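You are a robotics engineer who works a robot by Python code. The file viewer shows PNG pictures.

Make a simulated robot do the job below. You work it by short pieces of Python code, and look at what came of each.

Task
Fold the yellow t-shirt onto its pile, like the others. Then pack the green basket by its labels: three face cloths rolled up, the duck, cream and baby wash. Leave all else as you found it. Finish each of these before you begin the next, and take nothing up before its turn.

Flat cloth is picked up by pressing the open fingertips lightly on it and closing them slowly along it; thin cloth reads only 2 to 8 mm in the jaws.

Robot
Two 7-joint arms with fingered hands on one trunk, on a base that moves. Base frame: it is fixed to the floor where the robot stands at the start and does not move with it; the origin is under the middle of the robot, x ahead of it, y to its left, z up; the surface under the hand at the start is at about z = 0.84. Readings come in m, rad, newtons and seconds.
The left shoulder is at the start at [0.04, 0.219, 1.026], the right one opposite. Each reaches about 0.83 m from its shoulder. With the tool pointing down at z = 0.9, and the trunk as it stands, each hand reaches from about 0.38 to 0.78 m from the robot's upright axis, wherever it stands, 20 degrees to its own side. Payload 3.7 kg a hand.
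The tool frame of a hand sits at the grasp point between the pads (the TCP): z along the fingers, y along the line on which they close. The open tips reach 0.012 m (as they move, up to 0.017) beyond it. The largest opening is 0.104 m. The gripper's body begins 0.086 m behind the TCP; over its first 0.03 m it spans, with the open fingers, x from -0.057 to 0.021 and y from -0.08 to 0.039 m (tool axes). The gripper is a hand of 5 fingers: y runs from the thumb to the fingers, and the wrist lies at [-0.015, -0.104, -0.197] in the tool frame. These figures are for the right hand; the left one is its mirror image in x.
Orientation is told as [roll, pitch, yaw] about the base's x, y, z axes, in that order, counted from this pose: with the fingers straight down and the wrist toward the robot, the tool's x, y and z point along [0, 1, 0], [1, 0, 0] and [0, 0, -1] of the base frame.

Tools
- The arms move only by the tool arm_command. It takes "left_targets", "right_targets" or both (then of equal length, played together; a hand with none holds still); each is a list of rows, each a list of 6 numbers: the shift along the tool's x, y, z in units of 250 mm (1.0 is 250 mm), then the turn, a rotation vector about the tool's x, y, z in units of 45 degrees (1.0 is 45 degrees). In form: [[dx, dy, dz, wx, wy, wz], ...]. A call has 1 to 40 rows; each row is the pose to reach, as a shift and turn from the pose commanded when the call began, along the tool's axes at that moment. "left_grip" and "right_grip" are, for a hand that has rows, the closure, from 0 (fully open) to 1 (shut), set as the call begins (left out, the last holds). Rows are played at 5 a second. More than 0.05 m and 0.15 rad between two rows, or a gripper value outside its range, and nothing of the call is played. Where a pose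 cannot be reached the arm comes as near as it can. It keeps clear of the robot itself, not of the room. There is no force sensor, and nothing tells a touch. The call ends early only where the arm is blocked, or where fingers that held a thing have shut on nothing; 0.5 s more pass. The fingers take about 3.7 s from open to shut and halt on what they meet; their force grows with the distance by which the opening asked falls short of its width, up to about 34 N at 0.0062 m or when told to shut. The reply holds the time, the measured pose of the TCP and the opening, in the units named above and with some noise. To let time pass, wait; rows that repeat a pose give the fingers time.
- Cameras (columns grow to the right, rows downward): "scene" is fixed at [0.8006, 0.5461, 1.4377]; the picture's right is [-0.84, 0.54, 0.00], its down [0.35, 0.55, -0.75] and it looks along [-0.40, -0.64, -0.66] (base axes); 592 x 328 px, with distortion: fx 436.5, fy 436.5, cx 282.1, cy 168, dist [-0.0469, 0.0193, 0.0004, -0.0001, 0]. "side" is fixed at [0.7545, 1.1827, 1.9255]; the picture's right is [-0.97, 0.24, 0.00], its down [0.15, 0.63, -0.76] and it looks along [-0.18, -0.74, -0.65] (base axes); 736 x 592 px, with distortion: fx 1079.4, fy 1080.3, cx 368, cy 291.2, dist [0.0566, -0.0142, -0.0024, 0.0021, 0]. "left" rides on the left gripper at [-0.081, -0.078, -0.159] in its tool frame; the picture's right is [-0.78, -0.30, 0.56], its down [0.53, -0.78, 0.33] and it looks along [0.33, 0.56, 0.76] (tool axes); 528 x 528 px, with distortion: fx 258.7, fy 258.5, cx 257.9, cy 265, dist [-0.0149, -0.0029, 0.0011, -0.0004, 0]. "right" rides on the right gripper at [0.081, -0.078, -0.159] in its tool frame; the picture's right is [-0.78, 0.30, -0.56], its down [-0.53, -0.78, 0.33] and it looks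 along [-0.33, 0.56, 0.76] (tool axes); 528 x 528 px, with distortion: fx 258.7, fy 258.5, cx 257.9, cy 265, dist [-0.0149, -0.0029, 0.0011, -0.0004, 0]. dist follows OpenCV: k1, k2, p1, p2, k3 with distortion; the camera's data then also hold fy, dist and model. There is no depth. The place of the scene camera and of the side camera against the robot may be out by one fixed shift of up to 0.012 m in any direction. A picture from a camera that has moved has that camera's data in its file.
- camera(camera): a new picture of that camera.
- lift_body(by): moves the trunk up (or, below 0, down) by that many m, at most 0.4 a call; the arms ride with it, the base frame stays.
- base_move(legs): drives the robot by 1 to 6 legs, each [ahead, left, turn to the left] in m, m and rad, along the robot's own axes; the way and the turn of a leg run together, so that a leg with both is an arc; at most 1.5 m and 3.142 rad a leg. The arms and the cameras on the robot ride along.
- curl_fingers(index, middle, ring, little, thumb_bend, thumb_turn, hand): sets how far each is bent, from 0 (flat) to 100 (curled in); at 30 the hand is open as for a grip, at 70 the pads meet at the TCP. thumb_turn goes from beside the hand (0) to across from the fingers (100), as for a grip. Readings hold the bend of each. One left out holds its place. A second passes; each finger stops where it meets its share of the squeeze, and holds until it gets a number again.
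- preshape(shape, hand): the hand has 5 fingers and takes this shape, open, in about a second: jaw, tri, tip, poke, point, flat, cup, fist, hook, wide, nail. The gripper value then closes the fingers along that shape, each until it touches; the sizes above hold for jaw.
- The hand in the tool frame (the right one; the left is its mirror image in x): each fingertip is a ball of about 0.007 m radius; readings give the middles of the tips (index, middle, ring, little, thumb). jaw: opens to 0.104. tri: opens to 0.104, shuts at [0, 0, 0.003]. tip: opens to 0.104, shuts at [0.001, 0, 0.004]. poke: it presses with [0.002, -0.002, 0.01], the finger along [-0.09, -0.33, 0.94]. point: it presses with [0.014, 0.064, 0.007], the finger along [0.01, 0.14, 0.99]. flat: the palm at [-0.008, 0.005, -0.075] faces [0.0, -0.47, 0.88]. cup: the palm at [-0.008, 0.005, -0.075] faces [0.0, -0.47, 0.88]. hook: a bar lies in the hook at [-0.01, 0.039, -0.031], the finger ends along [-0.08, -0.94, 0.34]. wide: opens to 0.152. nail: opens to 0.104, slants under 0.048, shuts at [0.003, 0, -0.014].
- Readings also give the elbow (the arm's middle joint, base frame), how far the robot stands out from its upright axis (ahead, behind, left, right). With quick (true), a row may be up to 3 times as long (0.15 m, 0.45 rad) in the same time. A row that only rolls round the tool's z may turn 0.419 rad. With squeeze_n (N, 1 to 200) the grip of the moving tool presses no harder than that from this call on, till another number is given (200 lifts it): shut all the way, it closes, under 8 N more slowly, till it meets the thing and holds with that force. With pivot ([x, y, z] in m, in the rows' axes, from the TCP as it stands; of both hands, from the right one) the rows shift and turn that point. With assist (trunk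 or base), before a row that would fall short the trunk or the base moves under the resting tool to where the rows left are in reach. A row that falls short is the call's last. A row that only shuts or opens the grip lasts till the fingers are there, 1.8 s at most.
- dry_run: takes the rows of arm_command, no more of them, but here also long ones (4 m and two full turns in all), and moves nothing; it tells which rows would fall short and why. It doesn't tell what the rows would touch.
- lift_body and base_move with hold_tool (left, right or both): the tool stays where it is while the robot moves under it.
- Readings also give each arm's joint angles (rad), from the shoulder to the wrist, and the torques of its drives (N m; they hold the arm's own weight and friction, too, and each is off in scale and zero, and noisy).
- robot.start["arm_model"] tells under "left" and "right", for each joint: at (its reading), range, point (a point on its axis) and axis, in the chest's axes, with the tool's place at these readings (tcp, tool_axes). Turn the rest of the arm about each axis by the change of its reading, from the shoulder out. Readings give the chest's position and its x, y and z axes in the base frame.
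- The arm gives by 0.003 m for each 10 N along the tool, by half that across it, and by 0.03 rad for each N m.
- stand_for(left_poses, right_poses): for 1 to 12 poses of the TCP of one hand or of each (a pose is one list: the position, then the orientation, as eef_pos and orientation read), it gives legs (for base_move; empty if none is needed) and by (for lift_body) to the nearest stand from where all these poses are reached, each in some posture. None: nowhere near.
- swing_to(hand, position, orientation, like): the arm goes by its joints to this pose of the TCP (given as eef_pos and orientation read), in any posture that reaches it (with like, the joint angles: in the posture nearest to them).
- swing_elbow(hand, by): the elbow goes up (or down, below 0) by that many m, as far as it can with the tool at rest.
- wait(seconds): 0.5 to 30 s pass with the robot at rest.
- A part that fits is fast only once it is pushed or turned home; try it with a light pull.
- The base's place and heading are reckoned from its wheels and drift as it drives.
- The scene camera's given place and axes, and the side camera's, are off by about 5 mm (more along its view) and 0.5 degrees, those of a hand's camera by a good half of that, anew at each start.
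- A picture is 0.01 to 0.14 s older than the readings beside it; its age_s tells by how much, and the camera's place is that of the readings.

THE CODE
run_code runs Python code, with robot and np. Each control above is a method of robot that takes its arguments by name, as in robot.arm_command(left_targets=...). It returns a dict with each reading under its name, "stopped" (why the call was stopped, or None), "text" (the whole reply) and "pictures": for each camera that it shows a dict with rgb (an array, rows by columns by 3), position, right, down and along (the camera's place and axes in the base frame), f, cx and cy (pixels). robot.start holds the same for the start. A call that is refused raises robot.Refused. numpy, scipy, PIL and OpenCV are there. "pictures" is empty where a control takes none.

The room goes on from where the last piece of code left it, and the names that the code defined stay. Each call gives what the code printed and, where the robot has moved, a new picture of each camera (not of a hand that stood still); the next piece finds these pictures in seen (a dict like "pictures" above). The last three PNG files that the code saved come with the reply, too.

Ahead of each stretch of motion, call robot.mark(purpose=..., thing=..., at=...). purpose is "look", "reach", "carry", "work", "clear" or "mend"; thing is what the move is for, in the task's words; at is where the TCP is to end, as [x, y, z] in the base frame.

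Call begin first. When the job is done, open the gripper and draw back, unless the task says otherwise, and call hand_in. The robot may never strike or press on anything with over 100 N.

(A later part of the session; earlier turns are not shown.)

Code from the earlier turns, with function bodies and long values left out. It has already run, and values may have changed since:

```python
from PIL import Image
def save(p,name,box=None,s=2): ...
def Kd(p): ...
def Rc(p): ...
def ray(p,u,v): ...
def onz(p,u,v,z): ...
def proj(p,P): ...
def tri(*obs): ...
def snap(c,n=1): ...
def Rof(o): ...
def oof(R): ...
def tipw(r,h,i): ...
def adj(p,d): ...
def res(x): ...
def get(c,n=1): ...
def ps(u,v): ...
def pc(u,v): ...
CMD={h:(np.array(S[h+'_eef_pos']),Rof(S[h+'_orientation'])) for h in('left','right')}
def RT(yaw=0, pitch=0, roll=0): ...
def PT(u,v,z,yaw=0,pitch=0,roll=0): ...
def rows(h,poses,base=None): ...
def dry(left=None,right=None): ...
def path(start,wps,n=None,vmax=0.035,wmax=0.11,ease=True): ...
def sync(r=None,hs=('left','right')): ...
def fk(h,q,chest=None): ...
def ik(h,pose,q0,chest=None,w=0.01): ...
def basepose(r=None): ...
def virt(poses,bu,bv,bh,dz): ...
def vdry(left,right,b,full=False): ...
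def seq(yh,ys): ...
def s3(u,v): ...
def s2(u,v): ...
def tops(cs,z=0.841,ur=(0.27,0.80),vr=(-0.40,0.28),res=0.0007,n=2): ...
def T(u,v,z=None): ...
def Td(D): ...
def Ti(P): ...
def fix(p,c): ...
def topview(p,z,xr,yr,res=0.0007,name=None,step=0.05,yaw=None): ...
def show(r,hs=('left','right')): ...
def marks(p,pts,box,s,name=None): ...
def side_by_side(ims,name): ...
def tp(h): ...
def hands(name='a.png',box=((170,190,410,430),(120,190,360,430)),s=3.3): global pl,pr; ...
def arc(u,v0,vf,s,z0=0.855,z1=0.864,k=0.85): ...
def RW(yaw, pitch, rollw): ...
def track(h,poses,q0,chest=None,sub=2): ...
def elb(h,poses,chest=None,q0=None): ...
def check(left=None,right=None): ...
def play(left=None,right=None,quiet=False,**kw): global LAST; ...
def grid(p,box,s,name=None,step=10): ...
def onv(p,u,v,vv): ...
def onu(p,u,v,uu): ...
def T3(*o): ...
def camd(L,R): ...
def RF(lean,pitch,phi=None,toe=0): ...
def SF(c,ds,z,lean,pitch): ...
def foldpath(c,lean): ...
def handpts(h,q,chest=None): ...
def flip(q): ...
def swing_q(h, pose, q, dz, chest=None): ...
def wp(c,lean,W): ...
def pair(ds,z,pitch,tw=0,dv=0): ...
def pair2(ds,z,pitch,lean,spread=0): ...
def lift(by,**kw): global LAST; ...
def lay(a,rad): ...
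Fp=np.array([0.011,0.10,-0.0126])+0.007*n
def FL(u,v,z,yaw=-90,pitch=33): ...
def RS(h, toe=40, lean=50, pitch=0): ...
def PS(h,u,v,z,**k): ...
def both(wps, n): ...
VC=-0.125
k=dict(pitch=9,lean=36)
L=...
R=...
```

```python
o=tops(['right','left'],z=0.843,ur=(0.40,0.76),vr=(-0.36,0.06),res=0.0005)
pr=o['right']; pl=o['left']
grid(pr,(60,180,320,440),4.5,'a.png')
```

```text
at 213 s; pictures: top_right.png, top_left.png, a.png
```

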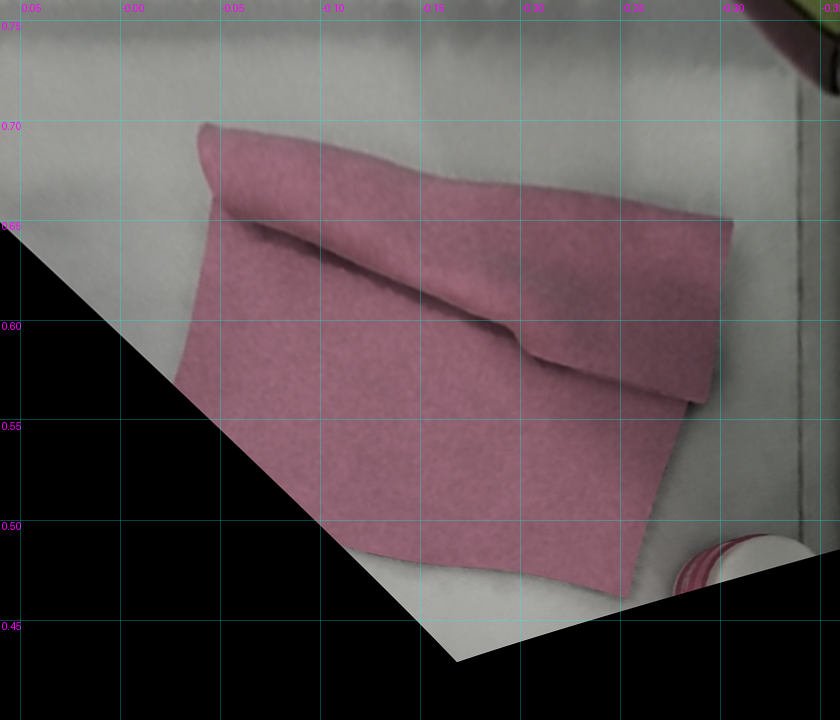

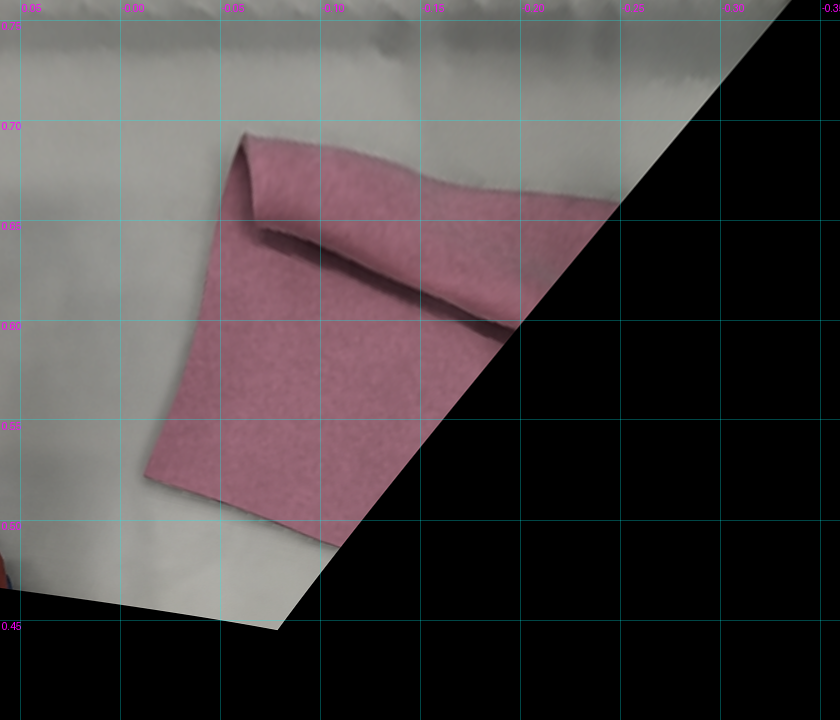

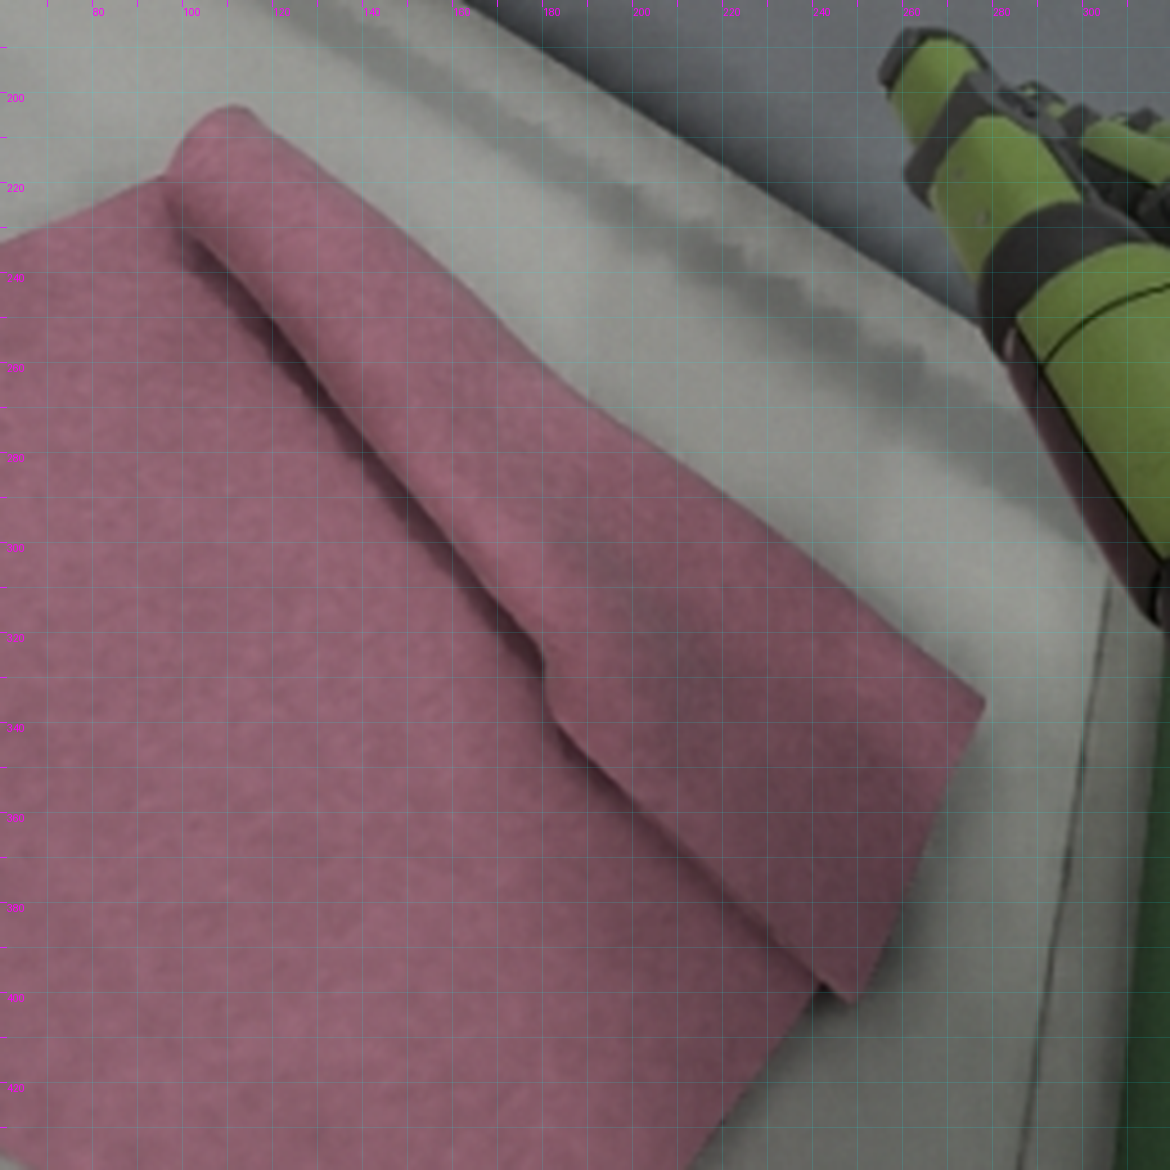

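```python
sd=get('side',3); sc=get('scene',3); pl=get('left',3); pr=get('right',3)
side_by_side([grid(sd,(240,145,320,185),11),grid(sc,(140,80,210,120),11)],'b.png')
side_by_side([grid(pr,(160,280,300,420),6),grid(pl,(420,190,528,300),7)],'a.png')
```

```text
at 213 s; pictures: b.png, a.png
```

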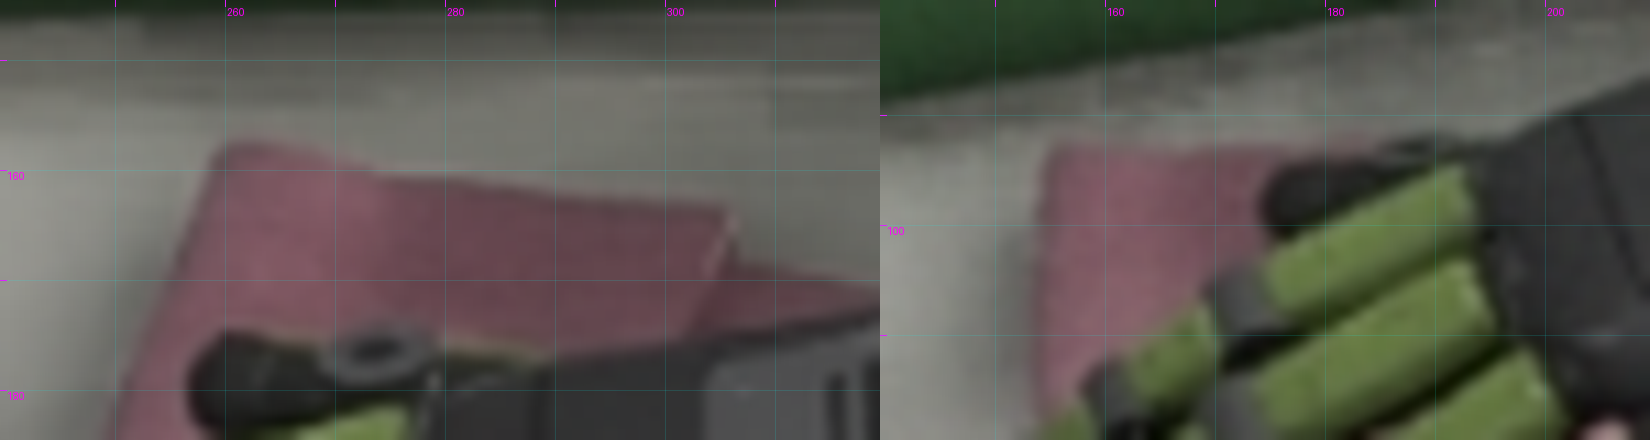

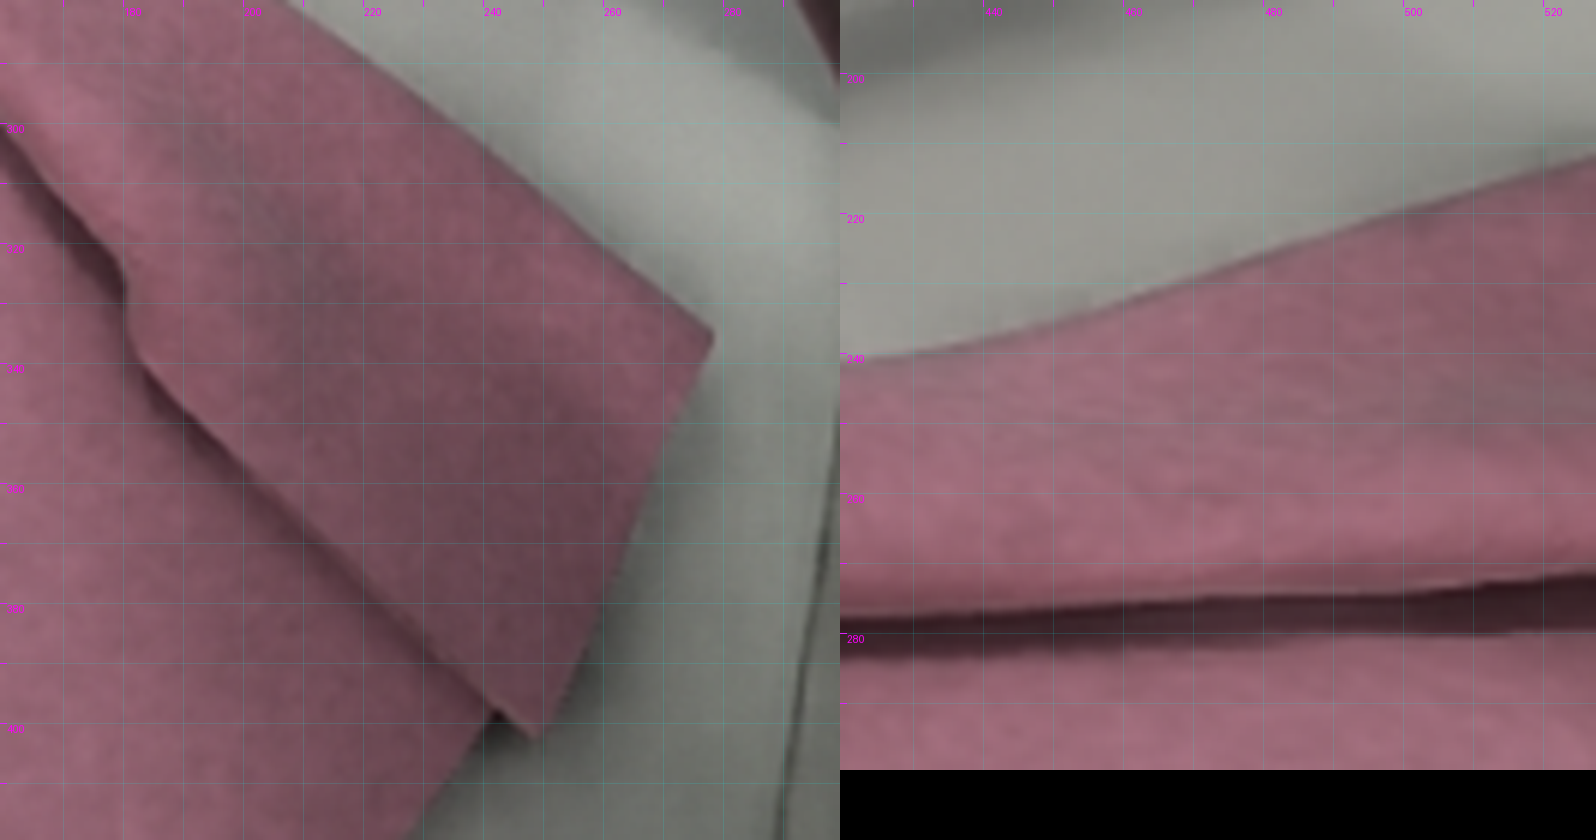

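```python
print('flap corner',T3((sd,305.8,163.5),(pr,250.3,402)))
print('fold end',T3((sd,260,158),(pr,278.3,335.5),(sc,154.8,93)))
print('bottom edge at flap',onz(pr,242.5,398,0.842), Ti(onz(pr,242.5,398,0.842)))
print('near right corner',Ti(onz(pr,162.5,516.5,0.843)), 'near left',T3((sd,326.5,265),(sc,230.7,155.3),(pl,361.5,417)))
print('left tube top',T3((sd,244,235.5),(sc,164,146.5)))
print(Ti(pr['position']),Ti(pl['position']))
```

```text
flap corner (array([ 0.5561, -0.2906,  0.85  ]), [0.0004, 0.0004])
fold end (array([ 0.6366, -0.2991,  0.8581]), [0.0006, 0.0003, 0.0003])
bottom edge at flap [ 0.49635499 -0.38510084  0.842     ] [ 0.5599 -0.2849  0.842 ]
near right corner [ 0.4613 -0.2538  0.843 ] near left (array([ 0.5218, -0.012 ,  0.8442]), [0.0004, 0.0002, 0.0001])
left tube top (array([ 0.6518, -0.0548,  0.873 ]), [0.0006, 0.0006])
[ 0.4484 -0.195   1.0915] [ 0.4597 -0.0215  1.0937]
at 213 s; pictures: none, as the robot has not moved
```

```python
robot.mark(purpose='mend',thing='pink face cloth',at=list(T(0.6155,-0.2145,0.860)))
R=path(CMD['right'],[PT(0.612,-0.214,0.895,-14,0,0),PT(0.6155,-0.2145,0.8585,-14,0,0)],n=8)
if check(None,R):
    r=robot.preshape(shape='jaw',hand='right'); LAST=r
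    r=play(None,R,right_grip=0.12)
    print([np.round(Ti(tipw(r,'right',i)),4).tolist() for i in range(5)])
    sd=get('side',2); pr=get('right',2); pl=get('left',2)
    side_by_side([grid(pr,(100,180,380,460),3.3),grid(pl,(330,150,528,400),3.6)],'a.png')
```

```text
right elbow lowest [ 0.2924 -0.3199  1.2139] last [ 0.2924 -0.3199  1.2139] v range -0.4263 -0.3199 wrist last [ 0.5105 -0.2037  1.0557] maxerr 0.0000 q [ 1.74  0.13 -2.38  1.16  1.32 -0.65  1.38]
every row is in reach
right T [ 0.6158 -0.2155  0.8599] err [ 0.0003 -0.001   0.0014] ang [-0.3 -0.4 -0.1] w 0.0892 elbow [ 0.2832 -0.3458  1.1859] 
   q [1.646, 0.23, -2.135, 1.187, 1.14, -0.792, 1.333] tau [17.46, 0.95, 4.29, -2.28, -0.63, 0.34, 0.12] 
   idx [0.0063, 0.0525, 0.0043] [ 0.6683 -0.2222  0.856 ] th [-0.0001, -0.054, 0.0033] [ 0.5635 -0.2024  0.8562] [35.0, 35.0, 35.0, 35.0, 37.0, 98.0]
[[0.6683, -0.2222, 0.856], [0.665, -0.2397, 0.856], [0.6616, -0.256, 0.8609], [0.6571, -0.2703, 0.8771], [0.5635, -0.2024, 0.8562]]
at 217 s; pictures: scene, right, side, a.png
```

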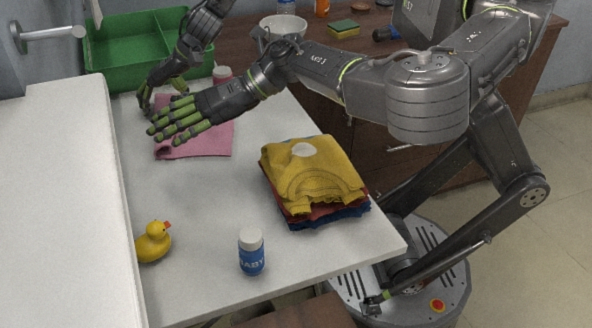

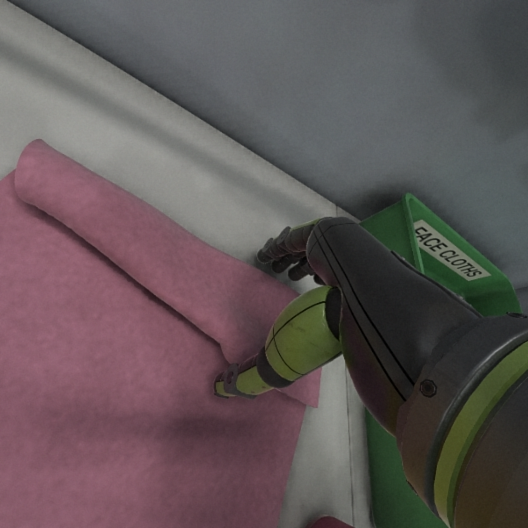

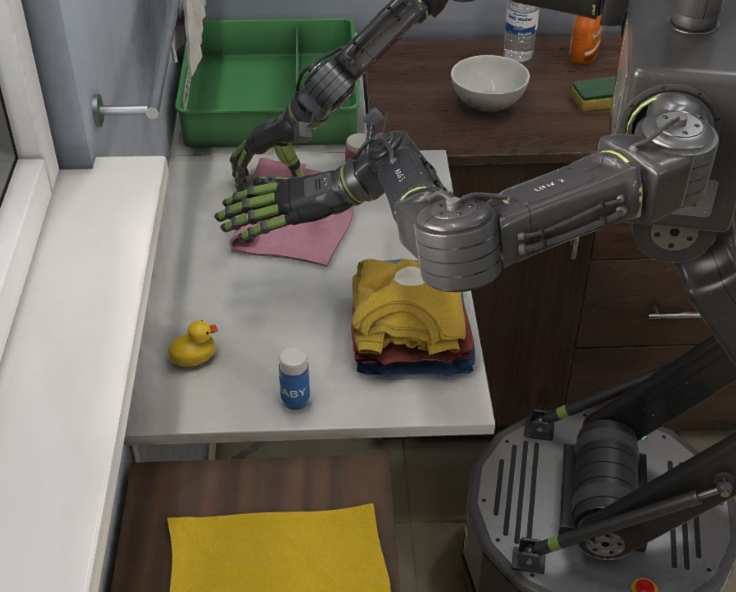

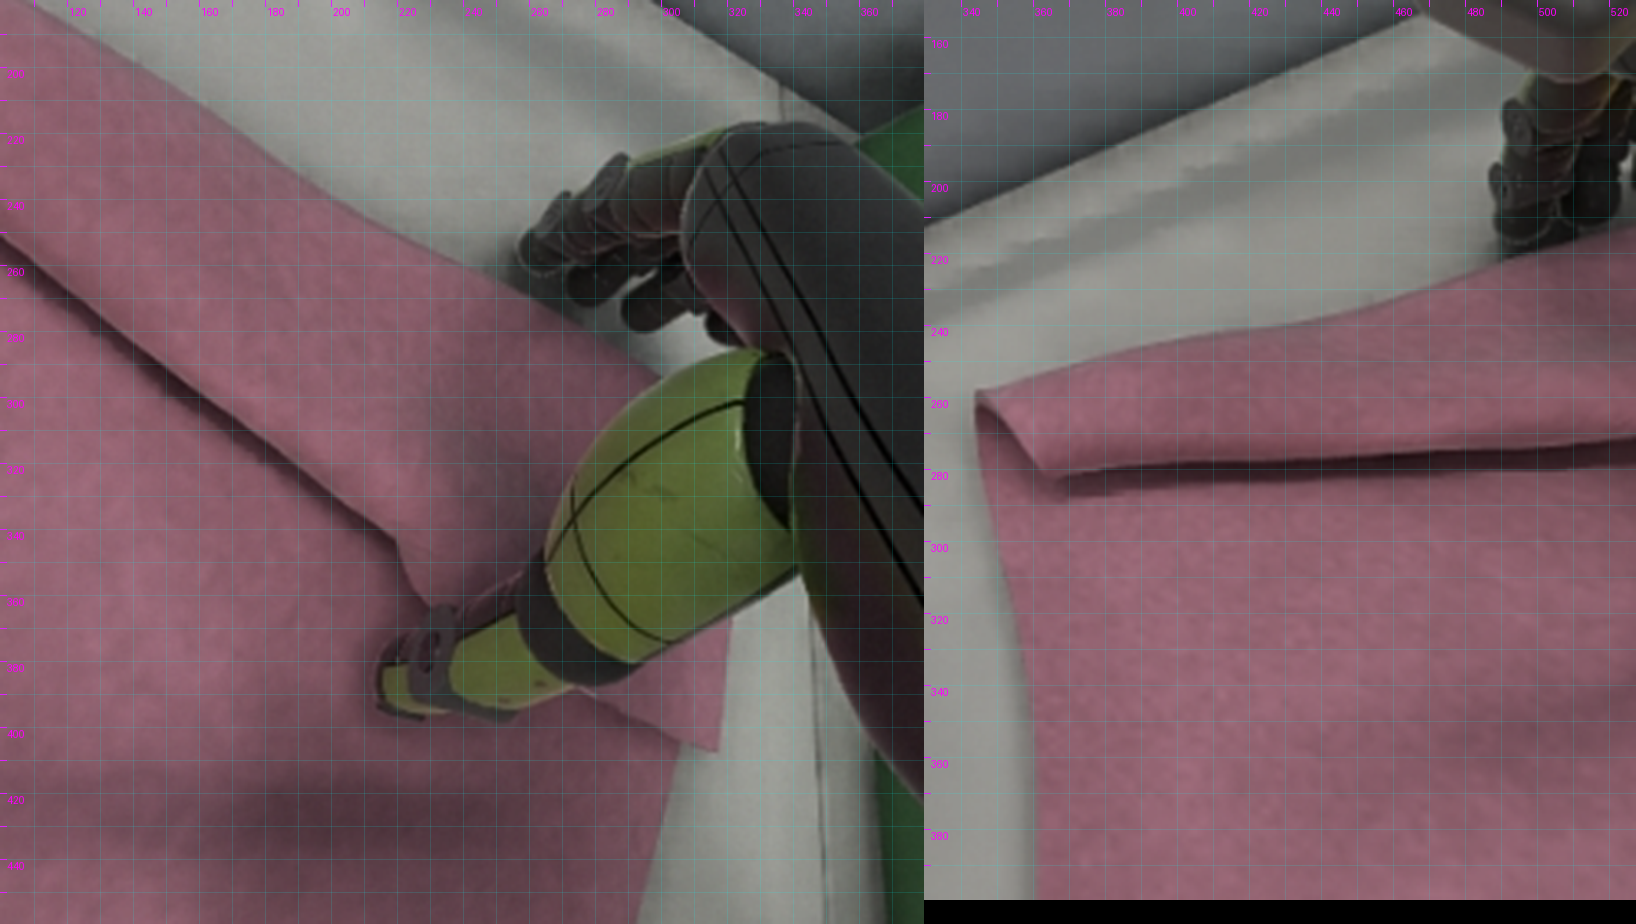

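```python
robot.mark(purpose='mend',thing='pink face cloth',at=list(T(0.629,-0.218,0.860)))
R=path(CMD['right'],[PT(0.628,-0.2176,0.8585,-14,0,0)],n=7,ease=False)
r=play(None,R,right_grip=0.5)
print([np.round(Ti(tipw(r,'right',i)),4).tolist() for i in range(5)])
pr=get('right',2); pl=get('left',2)
side_by_side([grid(pr,(100,180,380,460),3.3),grid(pl,(330,150,528,400),3.6)],'a.png')
```

```text
right T [ 0.6287 -0.2182  0.8597] err [ 0.0007 -0.0006  0.0012] ang [-0.3 -0.4 -0.3] w 0.0218 elbow [ 0.2844 -0.3426  1.1722] 
   q [1.593, 0.22, -2.059, 1.101, 1.14, -0.808, 1.244] tau [17.54, 0.2, 4.05, -1.93, -0.57, 0.31, 0.1] 
   idx [0.0059, 0.0166, 0.0033] [ 0.6462 -0.2166  0.8565] th [0.0005, -0.0129, 0.0011] [ 0.6163 -0.2146  0.8585] [63.0, 62.0, 65.0, 65.0, 63.0, 100.0]
[[0.6462, -0.2166, 0.8565], [0.6434, -0.2329, 0.8562], [0.6349, -0.2489, 0.8591], [0.6328, -0.2641, 0.8719], [0.6163, -0.2146, 0.8585]]
at 219 s; pictures: scene, right, side, a.png
```

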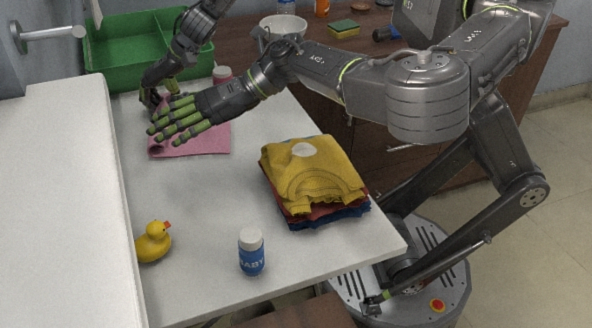

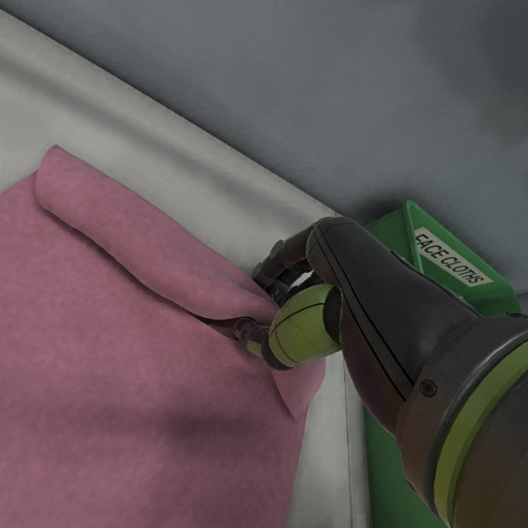

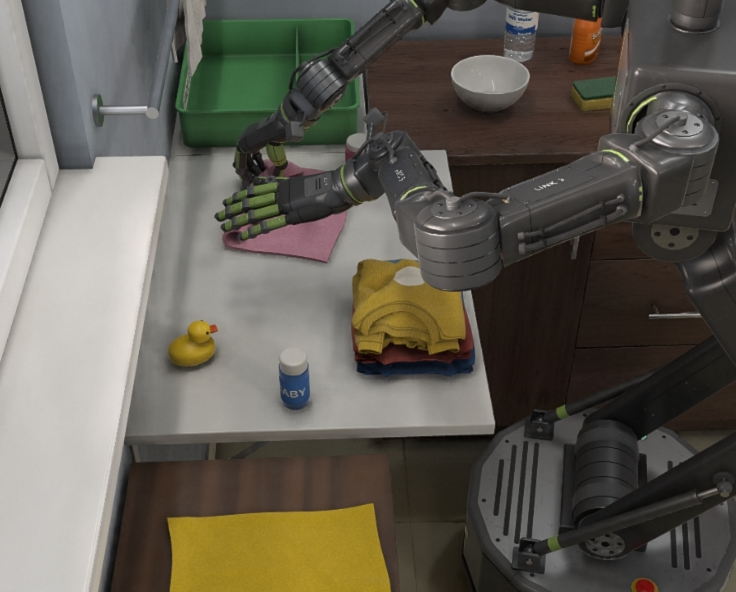

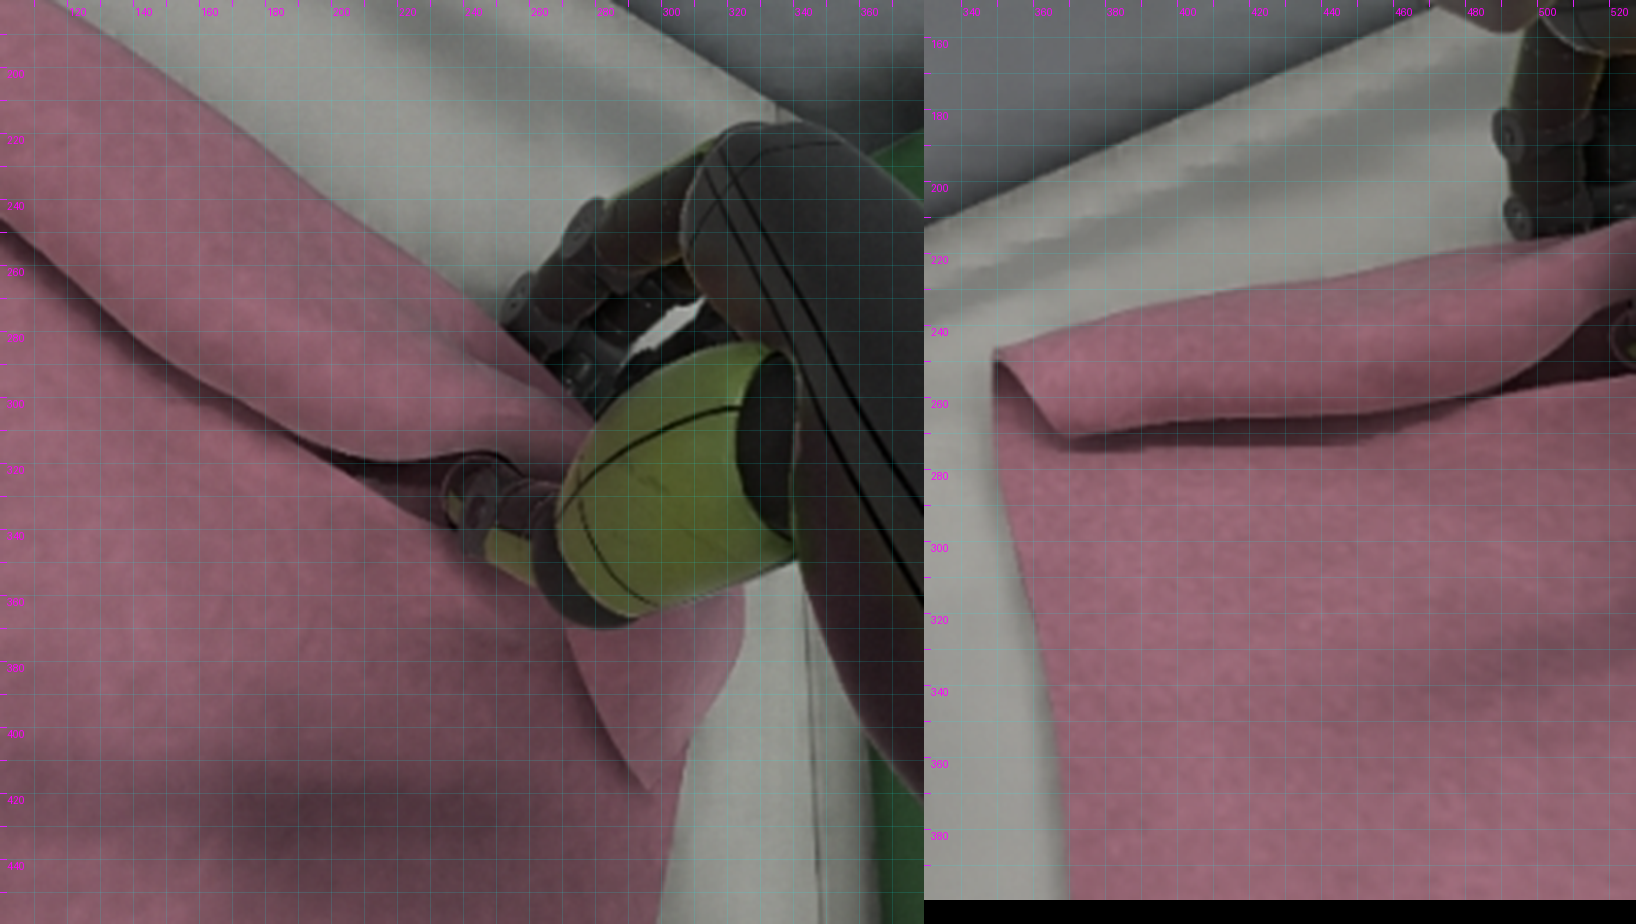

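```python
print(LAST['text'])
sd=get('side',3); sc=get('scene',3); pr=get('right',2)
side_by_side([grid(sd,(225,135,325,205),9),grid(sc,(130,70,220,130),9)],'b.png')
im=marks(pr,[],(150,240,350,440),6); a=np.asarray(im).astype(float); a=255*(a/255)**0.6; Image.fromarray(a.astype(np.uint8)).save('a.png')
```

```text
clock: 219.1
left_eef_pos: [0.5695, -0.0839, 0.9456]
left_orientation: [-0.265, -0.262, -0.103]
left_width: 0.0958
left_shape: flat
left_bend: [1.0, 0.0, 0.0, 0.0, 32.0, 0.0]
left_fingertips: [[-0.0117, 0.096, -0.0243], [0.0115, 0.1056, -0.0191], [0.0324, 0.0986, -0.0238], [0.0555, 0.0755, -0.0365], [-0.0411, 0.0565, -0.0474]]
left_joint angles: [1.583, 0.785, -1.843, 2.011, 0.478, -1.201, 1.923]
left_joint torques: [8.59, -0.08, 7.8, 0.52, -1.25, -0.04, -0.29]
left_elbow: [0.4271, 0.282, 1.1731]
right_eef_pos: [0.5764, -0.3326, 0.8597]
right_orientation: [-0.002, -0.009, -0.438]
right_width: 0.0218
right_shape: jaw
right_bend: [63.0, 62.0, 65.0, 65.0, 63.0, 100.0]
right_fingertips: [[0.0059, 0.0166, 0.0033], [-0.0106, 0.0179, 0.0037], [-0.0282, 0.0136, 0.0008], [-0.0435, 0.0154, -0.012], [0.0005, -0.0129, 0.0011]]
right_joint angles: [1.593, 0.22, -2.059, 1.101, 1.14, -0.808, 1.244]
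right_joint torques: [17.54, 0.2, 4.05, -1.93, -0.57, 0.31, 0.1]
right_elbow: [0.2149, -0.39, 1.1722]
right joints allow a turn about the tool's z of: [0.873, -0.524]
trunk travel left (down, up): [-0.411, 0.06]
robot x, y, heading: [0.0021, 0.0007, -0.411]
stands out: [0.72, 0.34, 0.5, 0.35]
chest position: [0.0038, -0.0007, 1.1745]
chest axes: [[0.9162, -0.4006, -0.0032], [0.4006, 0.9163, -0.0008], [0.0032, -0.0005, 1.0]]
at 219 s; pictures: b.png, a.png
```

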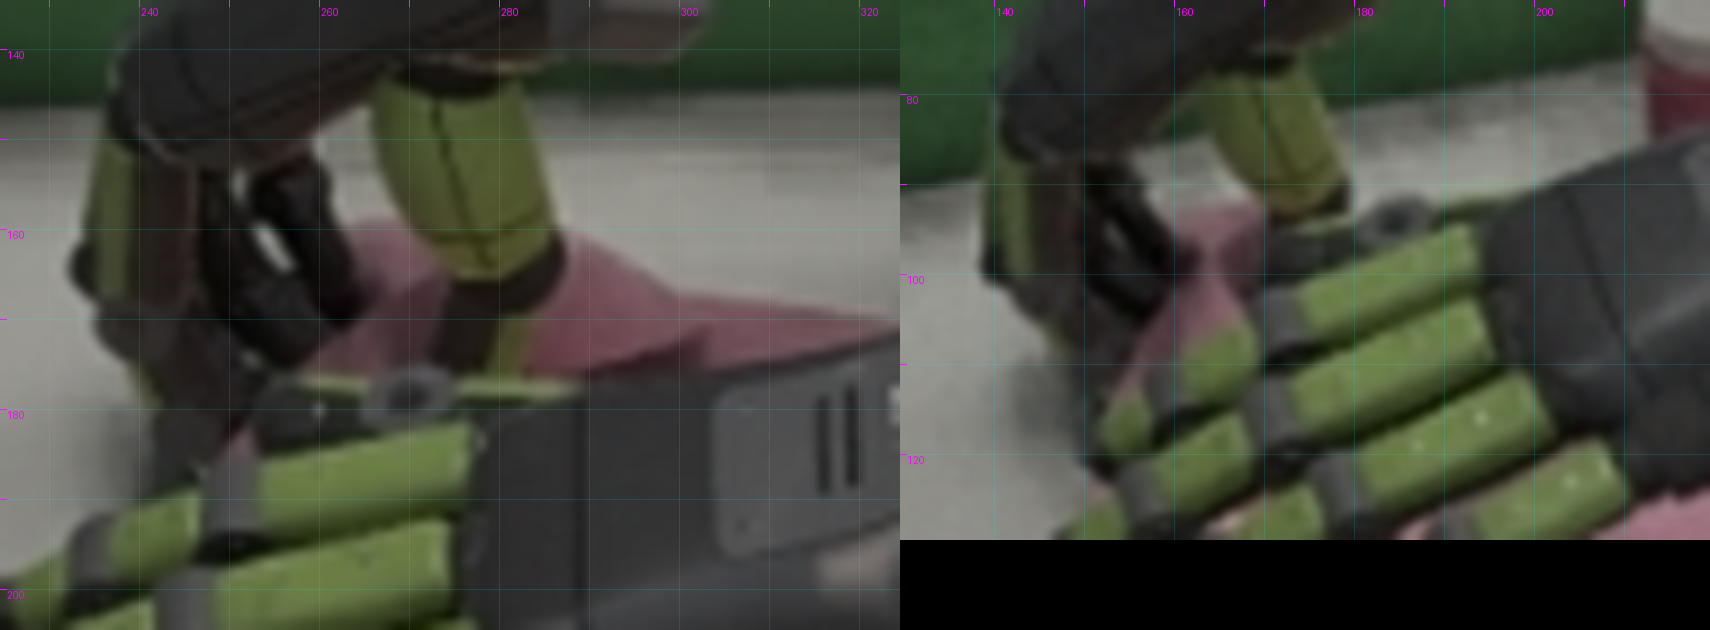

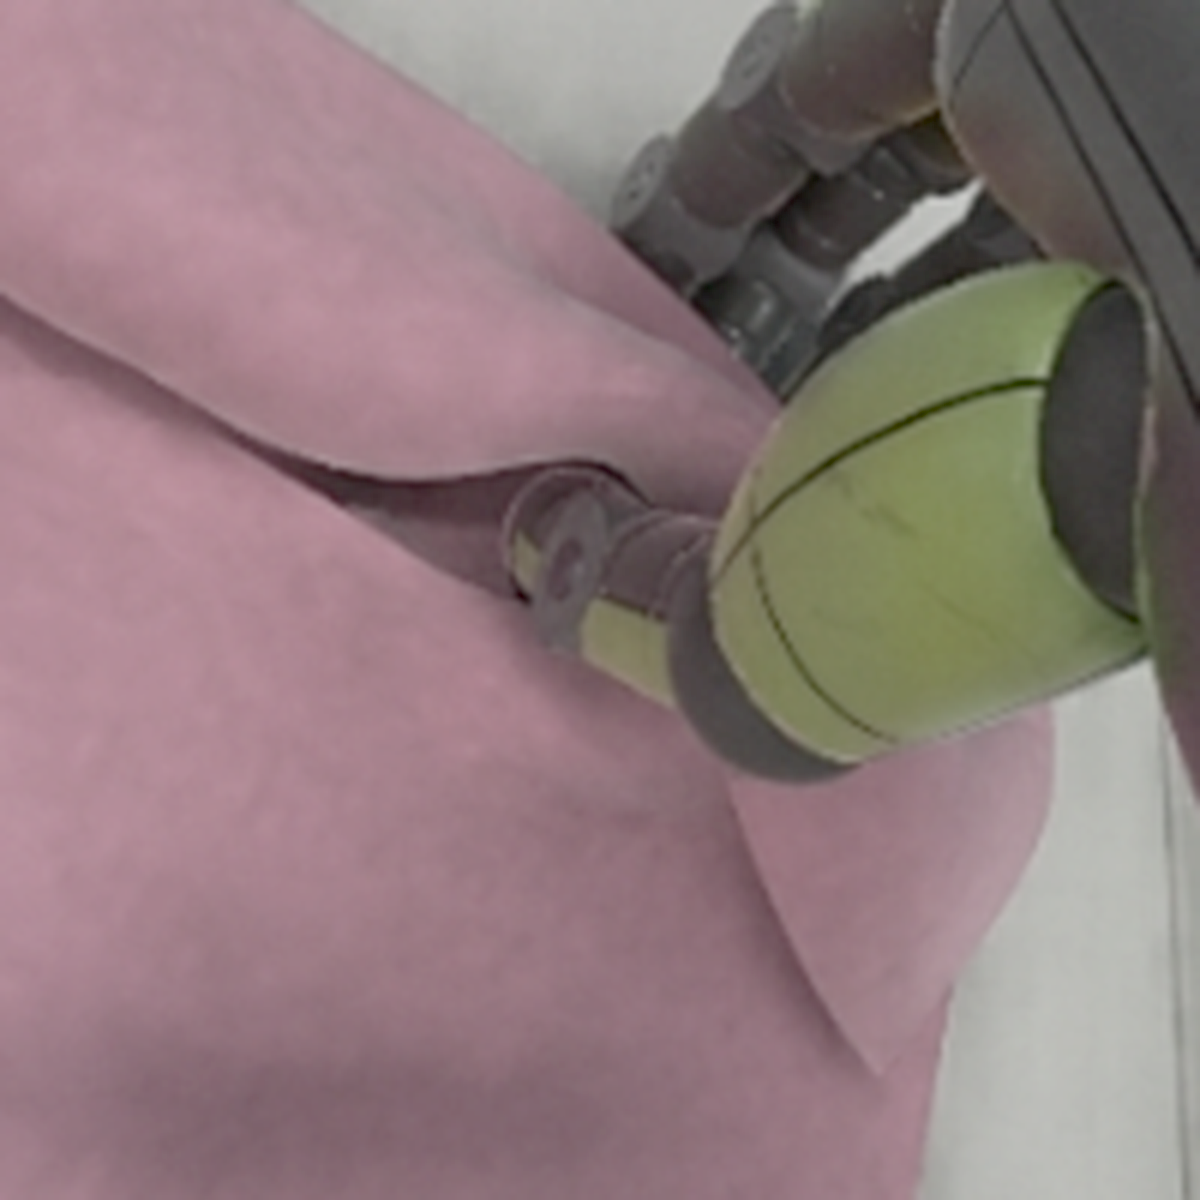

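```python
robot.mark(purpose='mend',thing='pink face cloth',at=list(T(0.60,-0.262,0.91)))
R=path(CMD['right'],[PT(0.622,-0.216,0.862,-14,0,0)],n=5,ease=False)
R+=path(R[-1],[PT(0.615,-0.222,0.895,-14,0,0),PT(0.60,-0.262,0.915,-14,0,0)],n=6)
r=play(None,R,right_grip=0.05)
o=tops(['right'],z=0.852,ur=(0.44,0.74),vr=(-0.36,0.02),res=0.0005); pr=o['right']; pl=get('left',2)
def gam(im,g=0.7): return Image.fromarray((255*(np.asarray(im)/255.)**g).astype(np.uint8))
side_by_side([gam(grid(pr,(60,180,340,460),3.3)),gam(grid(pl,(330,150,528,400),3.6))],'a.png')
```

```text
right T [ 0.5998 -0.2636  0.9165] err [-0.0002 -0.0016  0.0015] ang [-0.3 -0.6 -0.1] w 0.0962 elbow [ 0.2534 -0.3985  1.209 ] 
   q [1.716, 0.421, -2.021, 1.339, 1.148, -0.881, 1.21] tau [16.98, 0.22, 5.32, -1.81, -0.49, 0.44, 0.04] 
   idx [0.0059, 0.0552, 0.0034] [ 0.6548 -0.2714  0.9137] th [0.0011, -0.0577, 0.0015] [ 0.5441 -0.2484  0.9144] [32.0, 32.0, 32.0, 32.0, 34.0, 97.0]
at 222 s; pictures: scene, right, side, top_right.png, a.png
```

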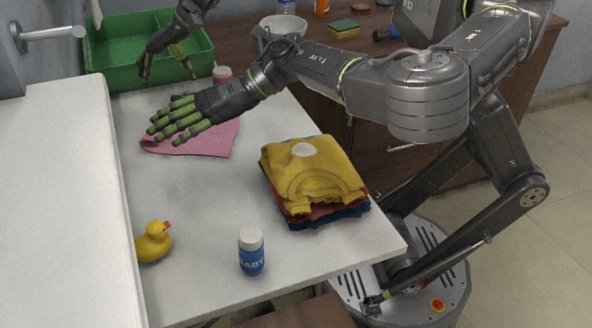

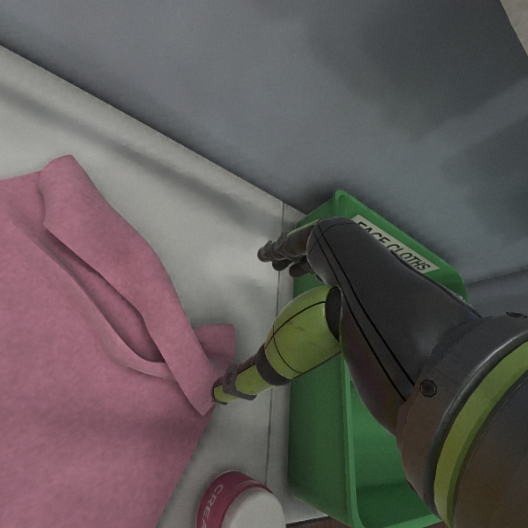

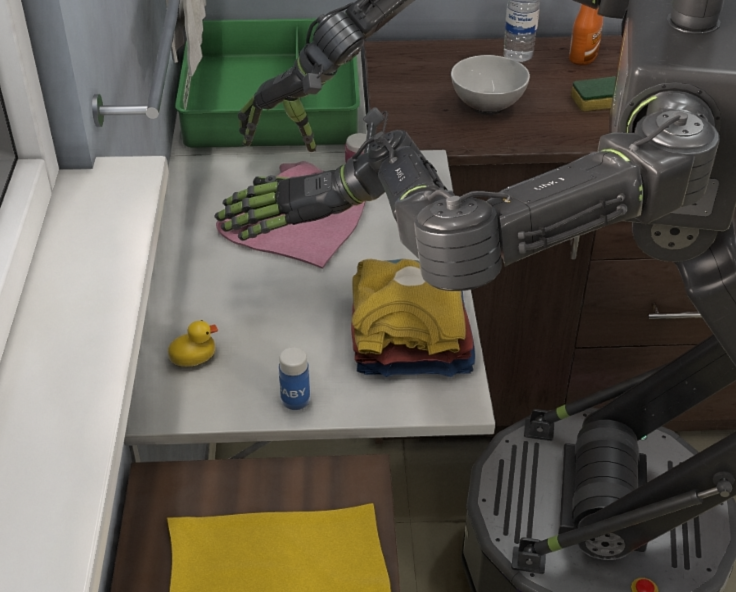

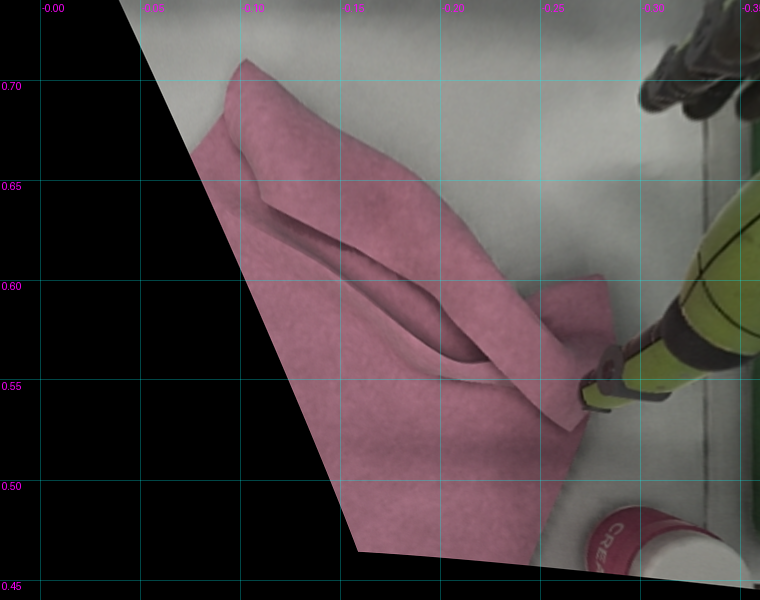

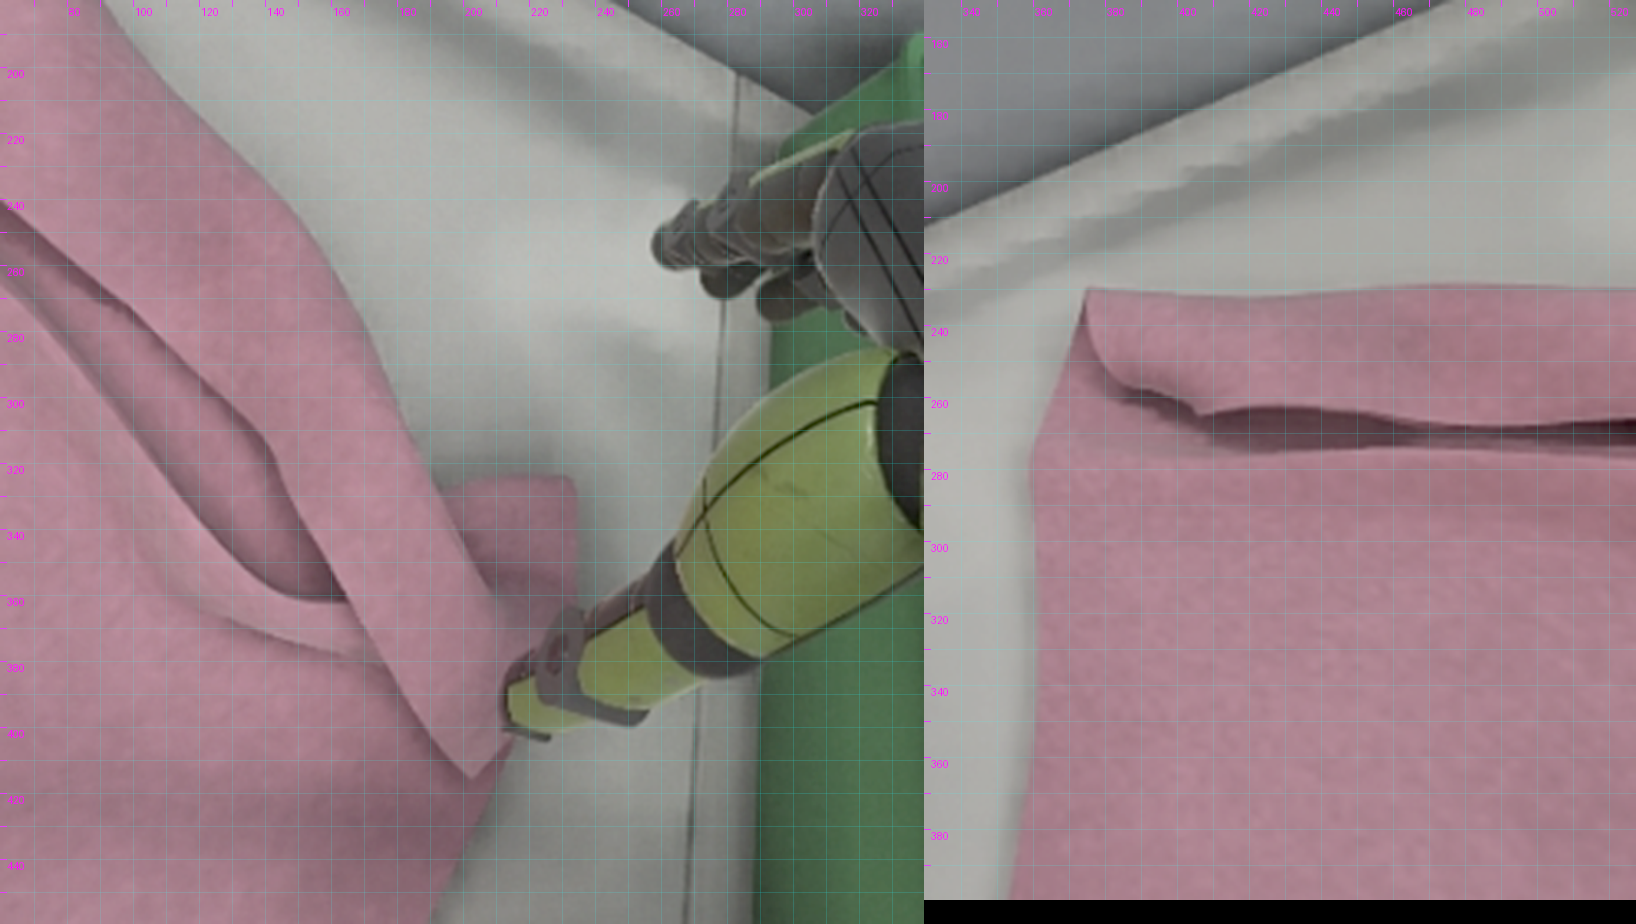

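```python
robot.mark(purpose='mend',thing='pink face cloth',at=list(T(0.56,-0.03,0.93)))
r=robot.preshape(shape='tip',hand='left'); r=robot.preshape(shape='tip',hand='right'); LAST=r
o=tops(['left','side','scene'],z=0.844,ur=(0.36,0.74),vr=(-0.36,0.08),res=0.0005)
```

```text
at 228 s; pictures: scene, side, top_left.png, top_side.png, top_scene.png
```

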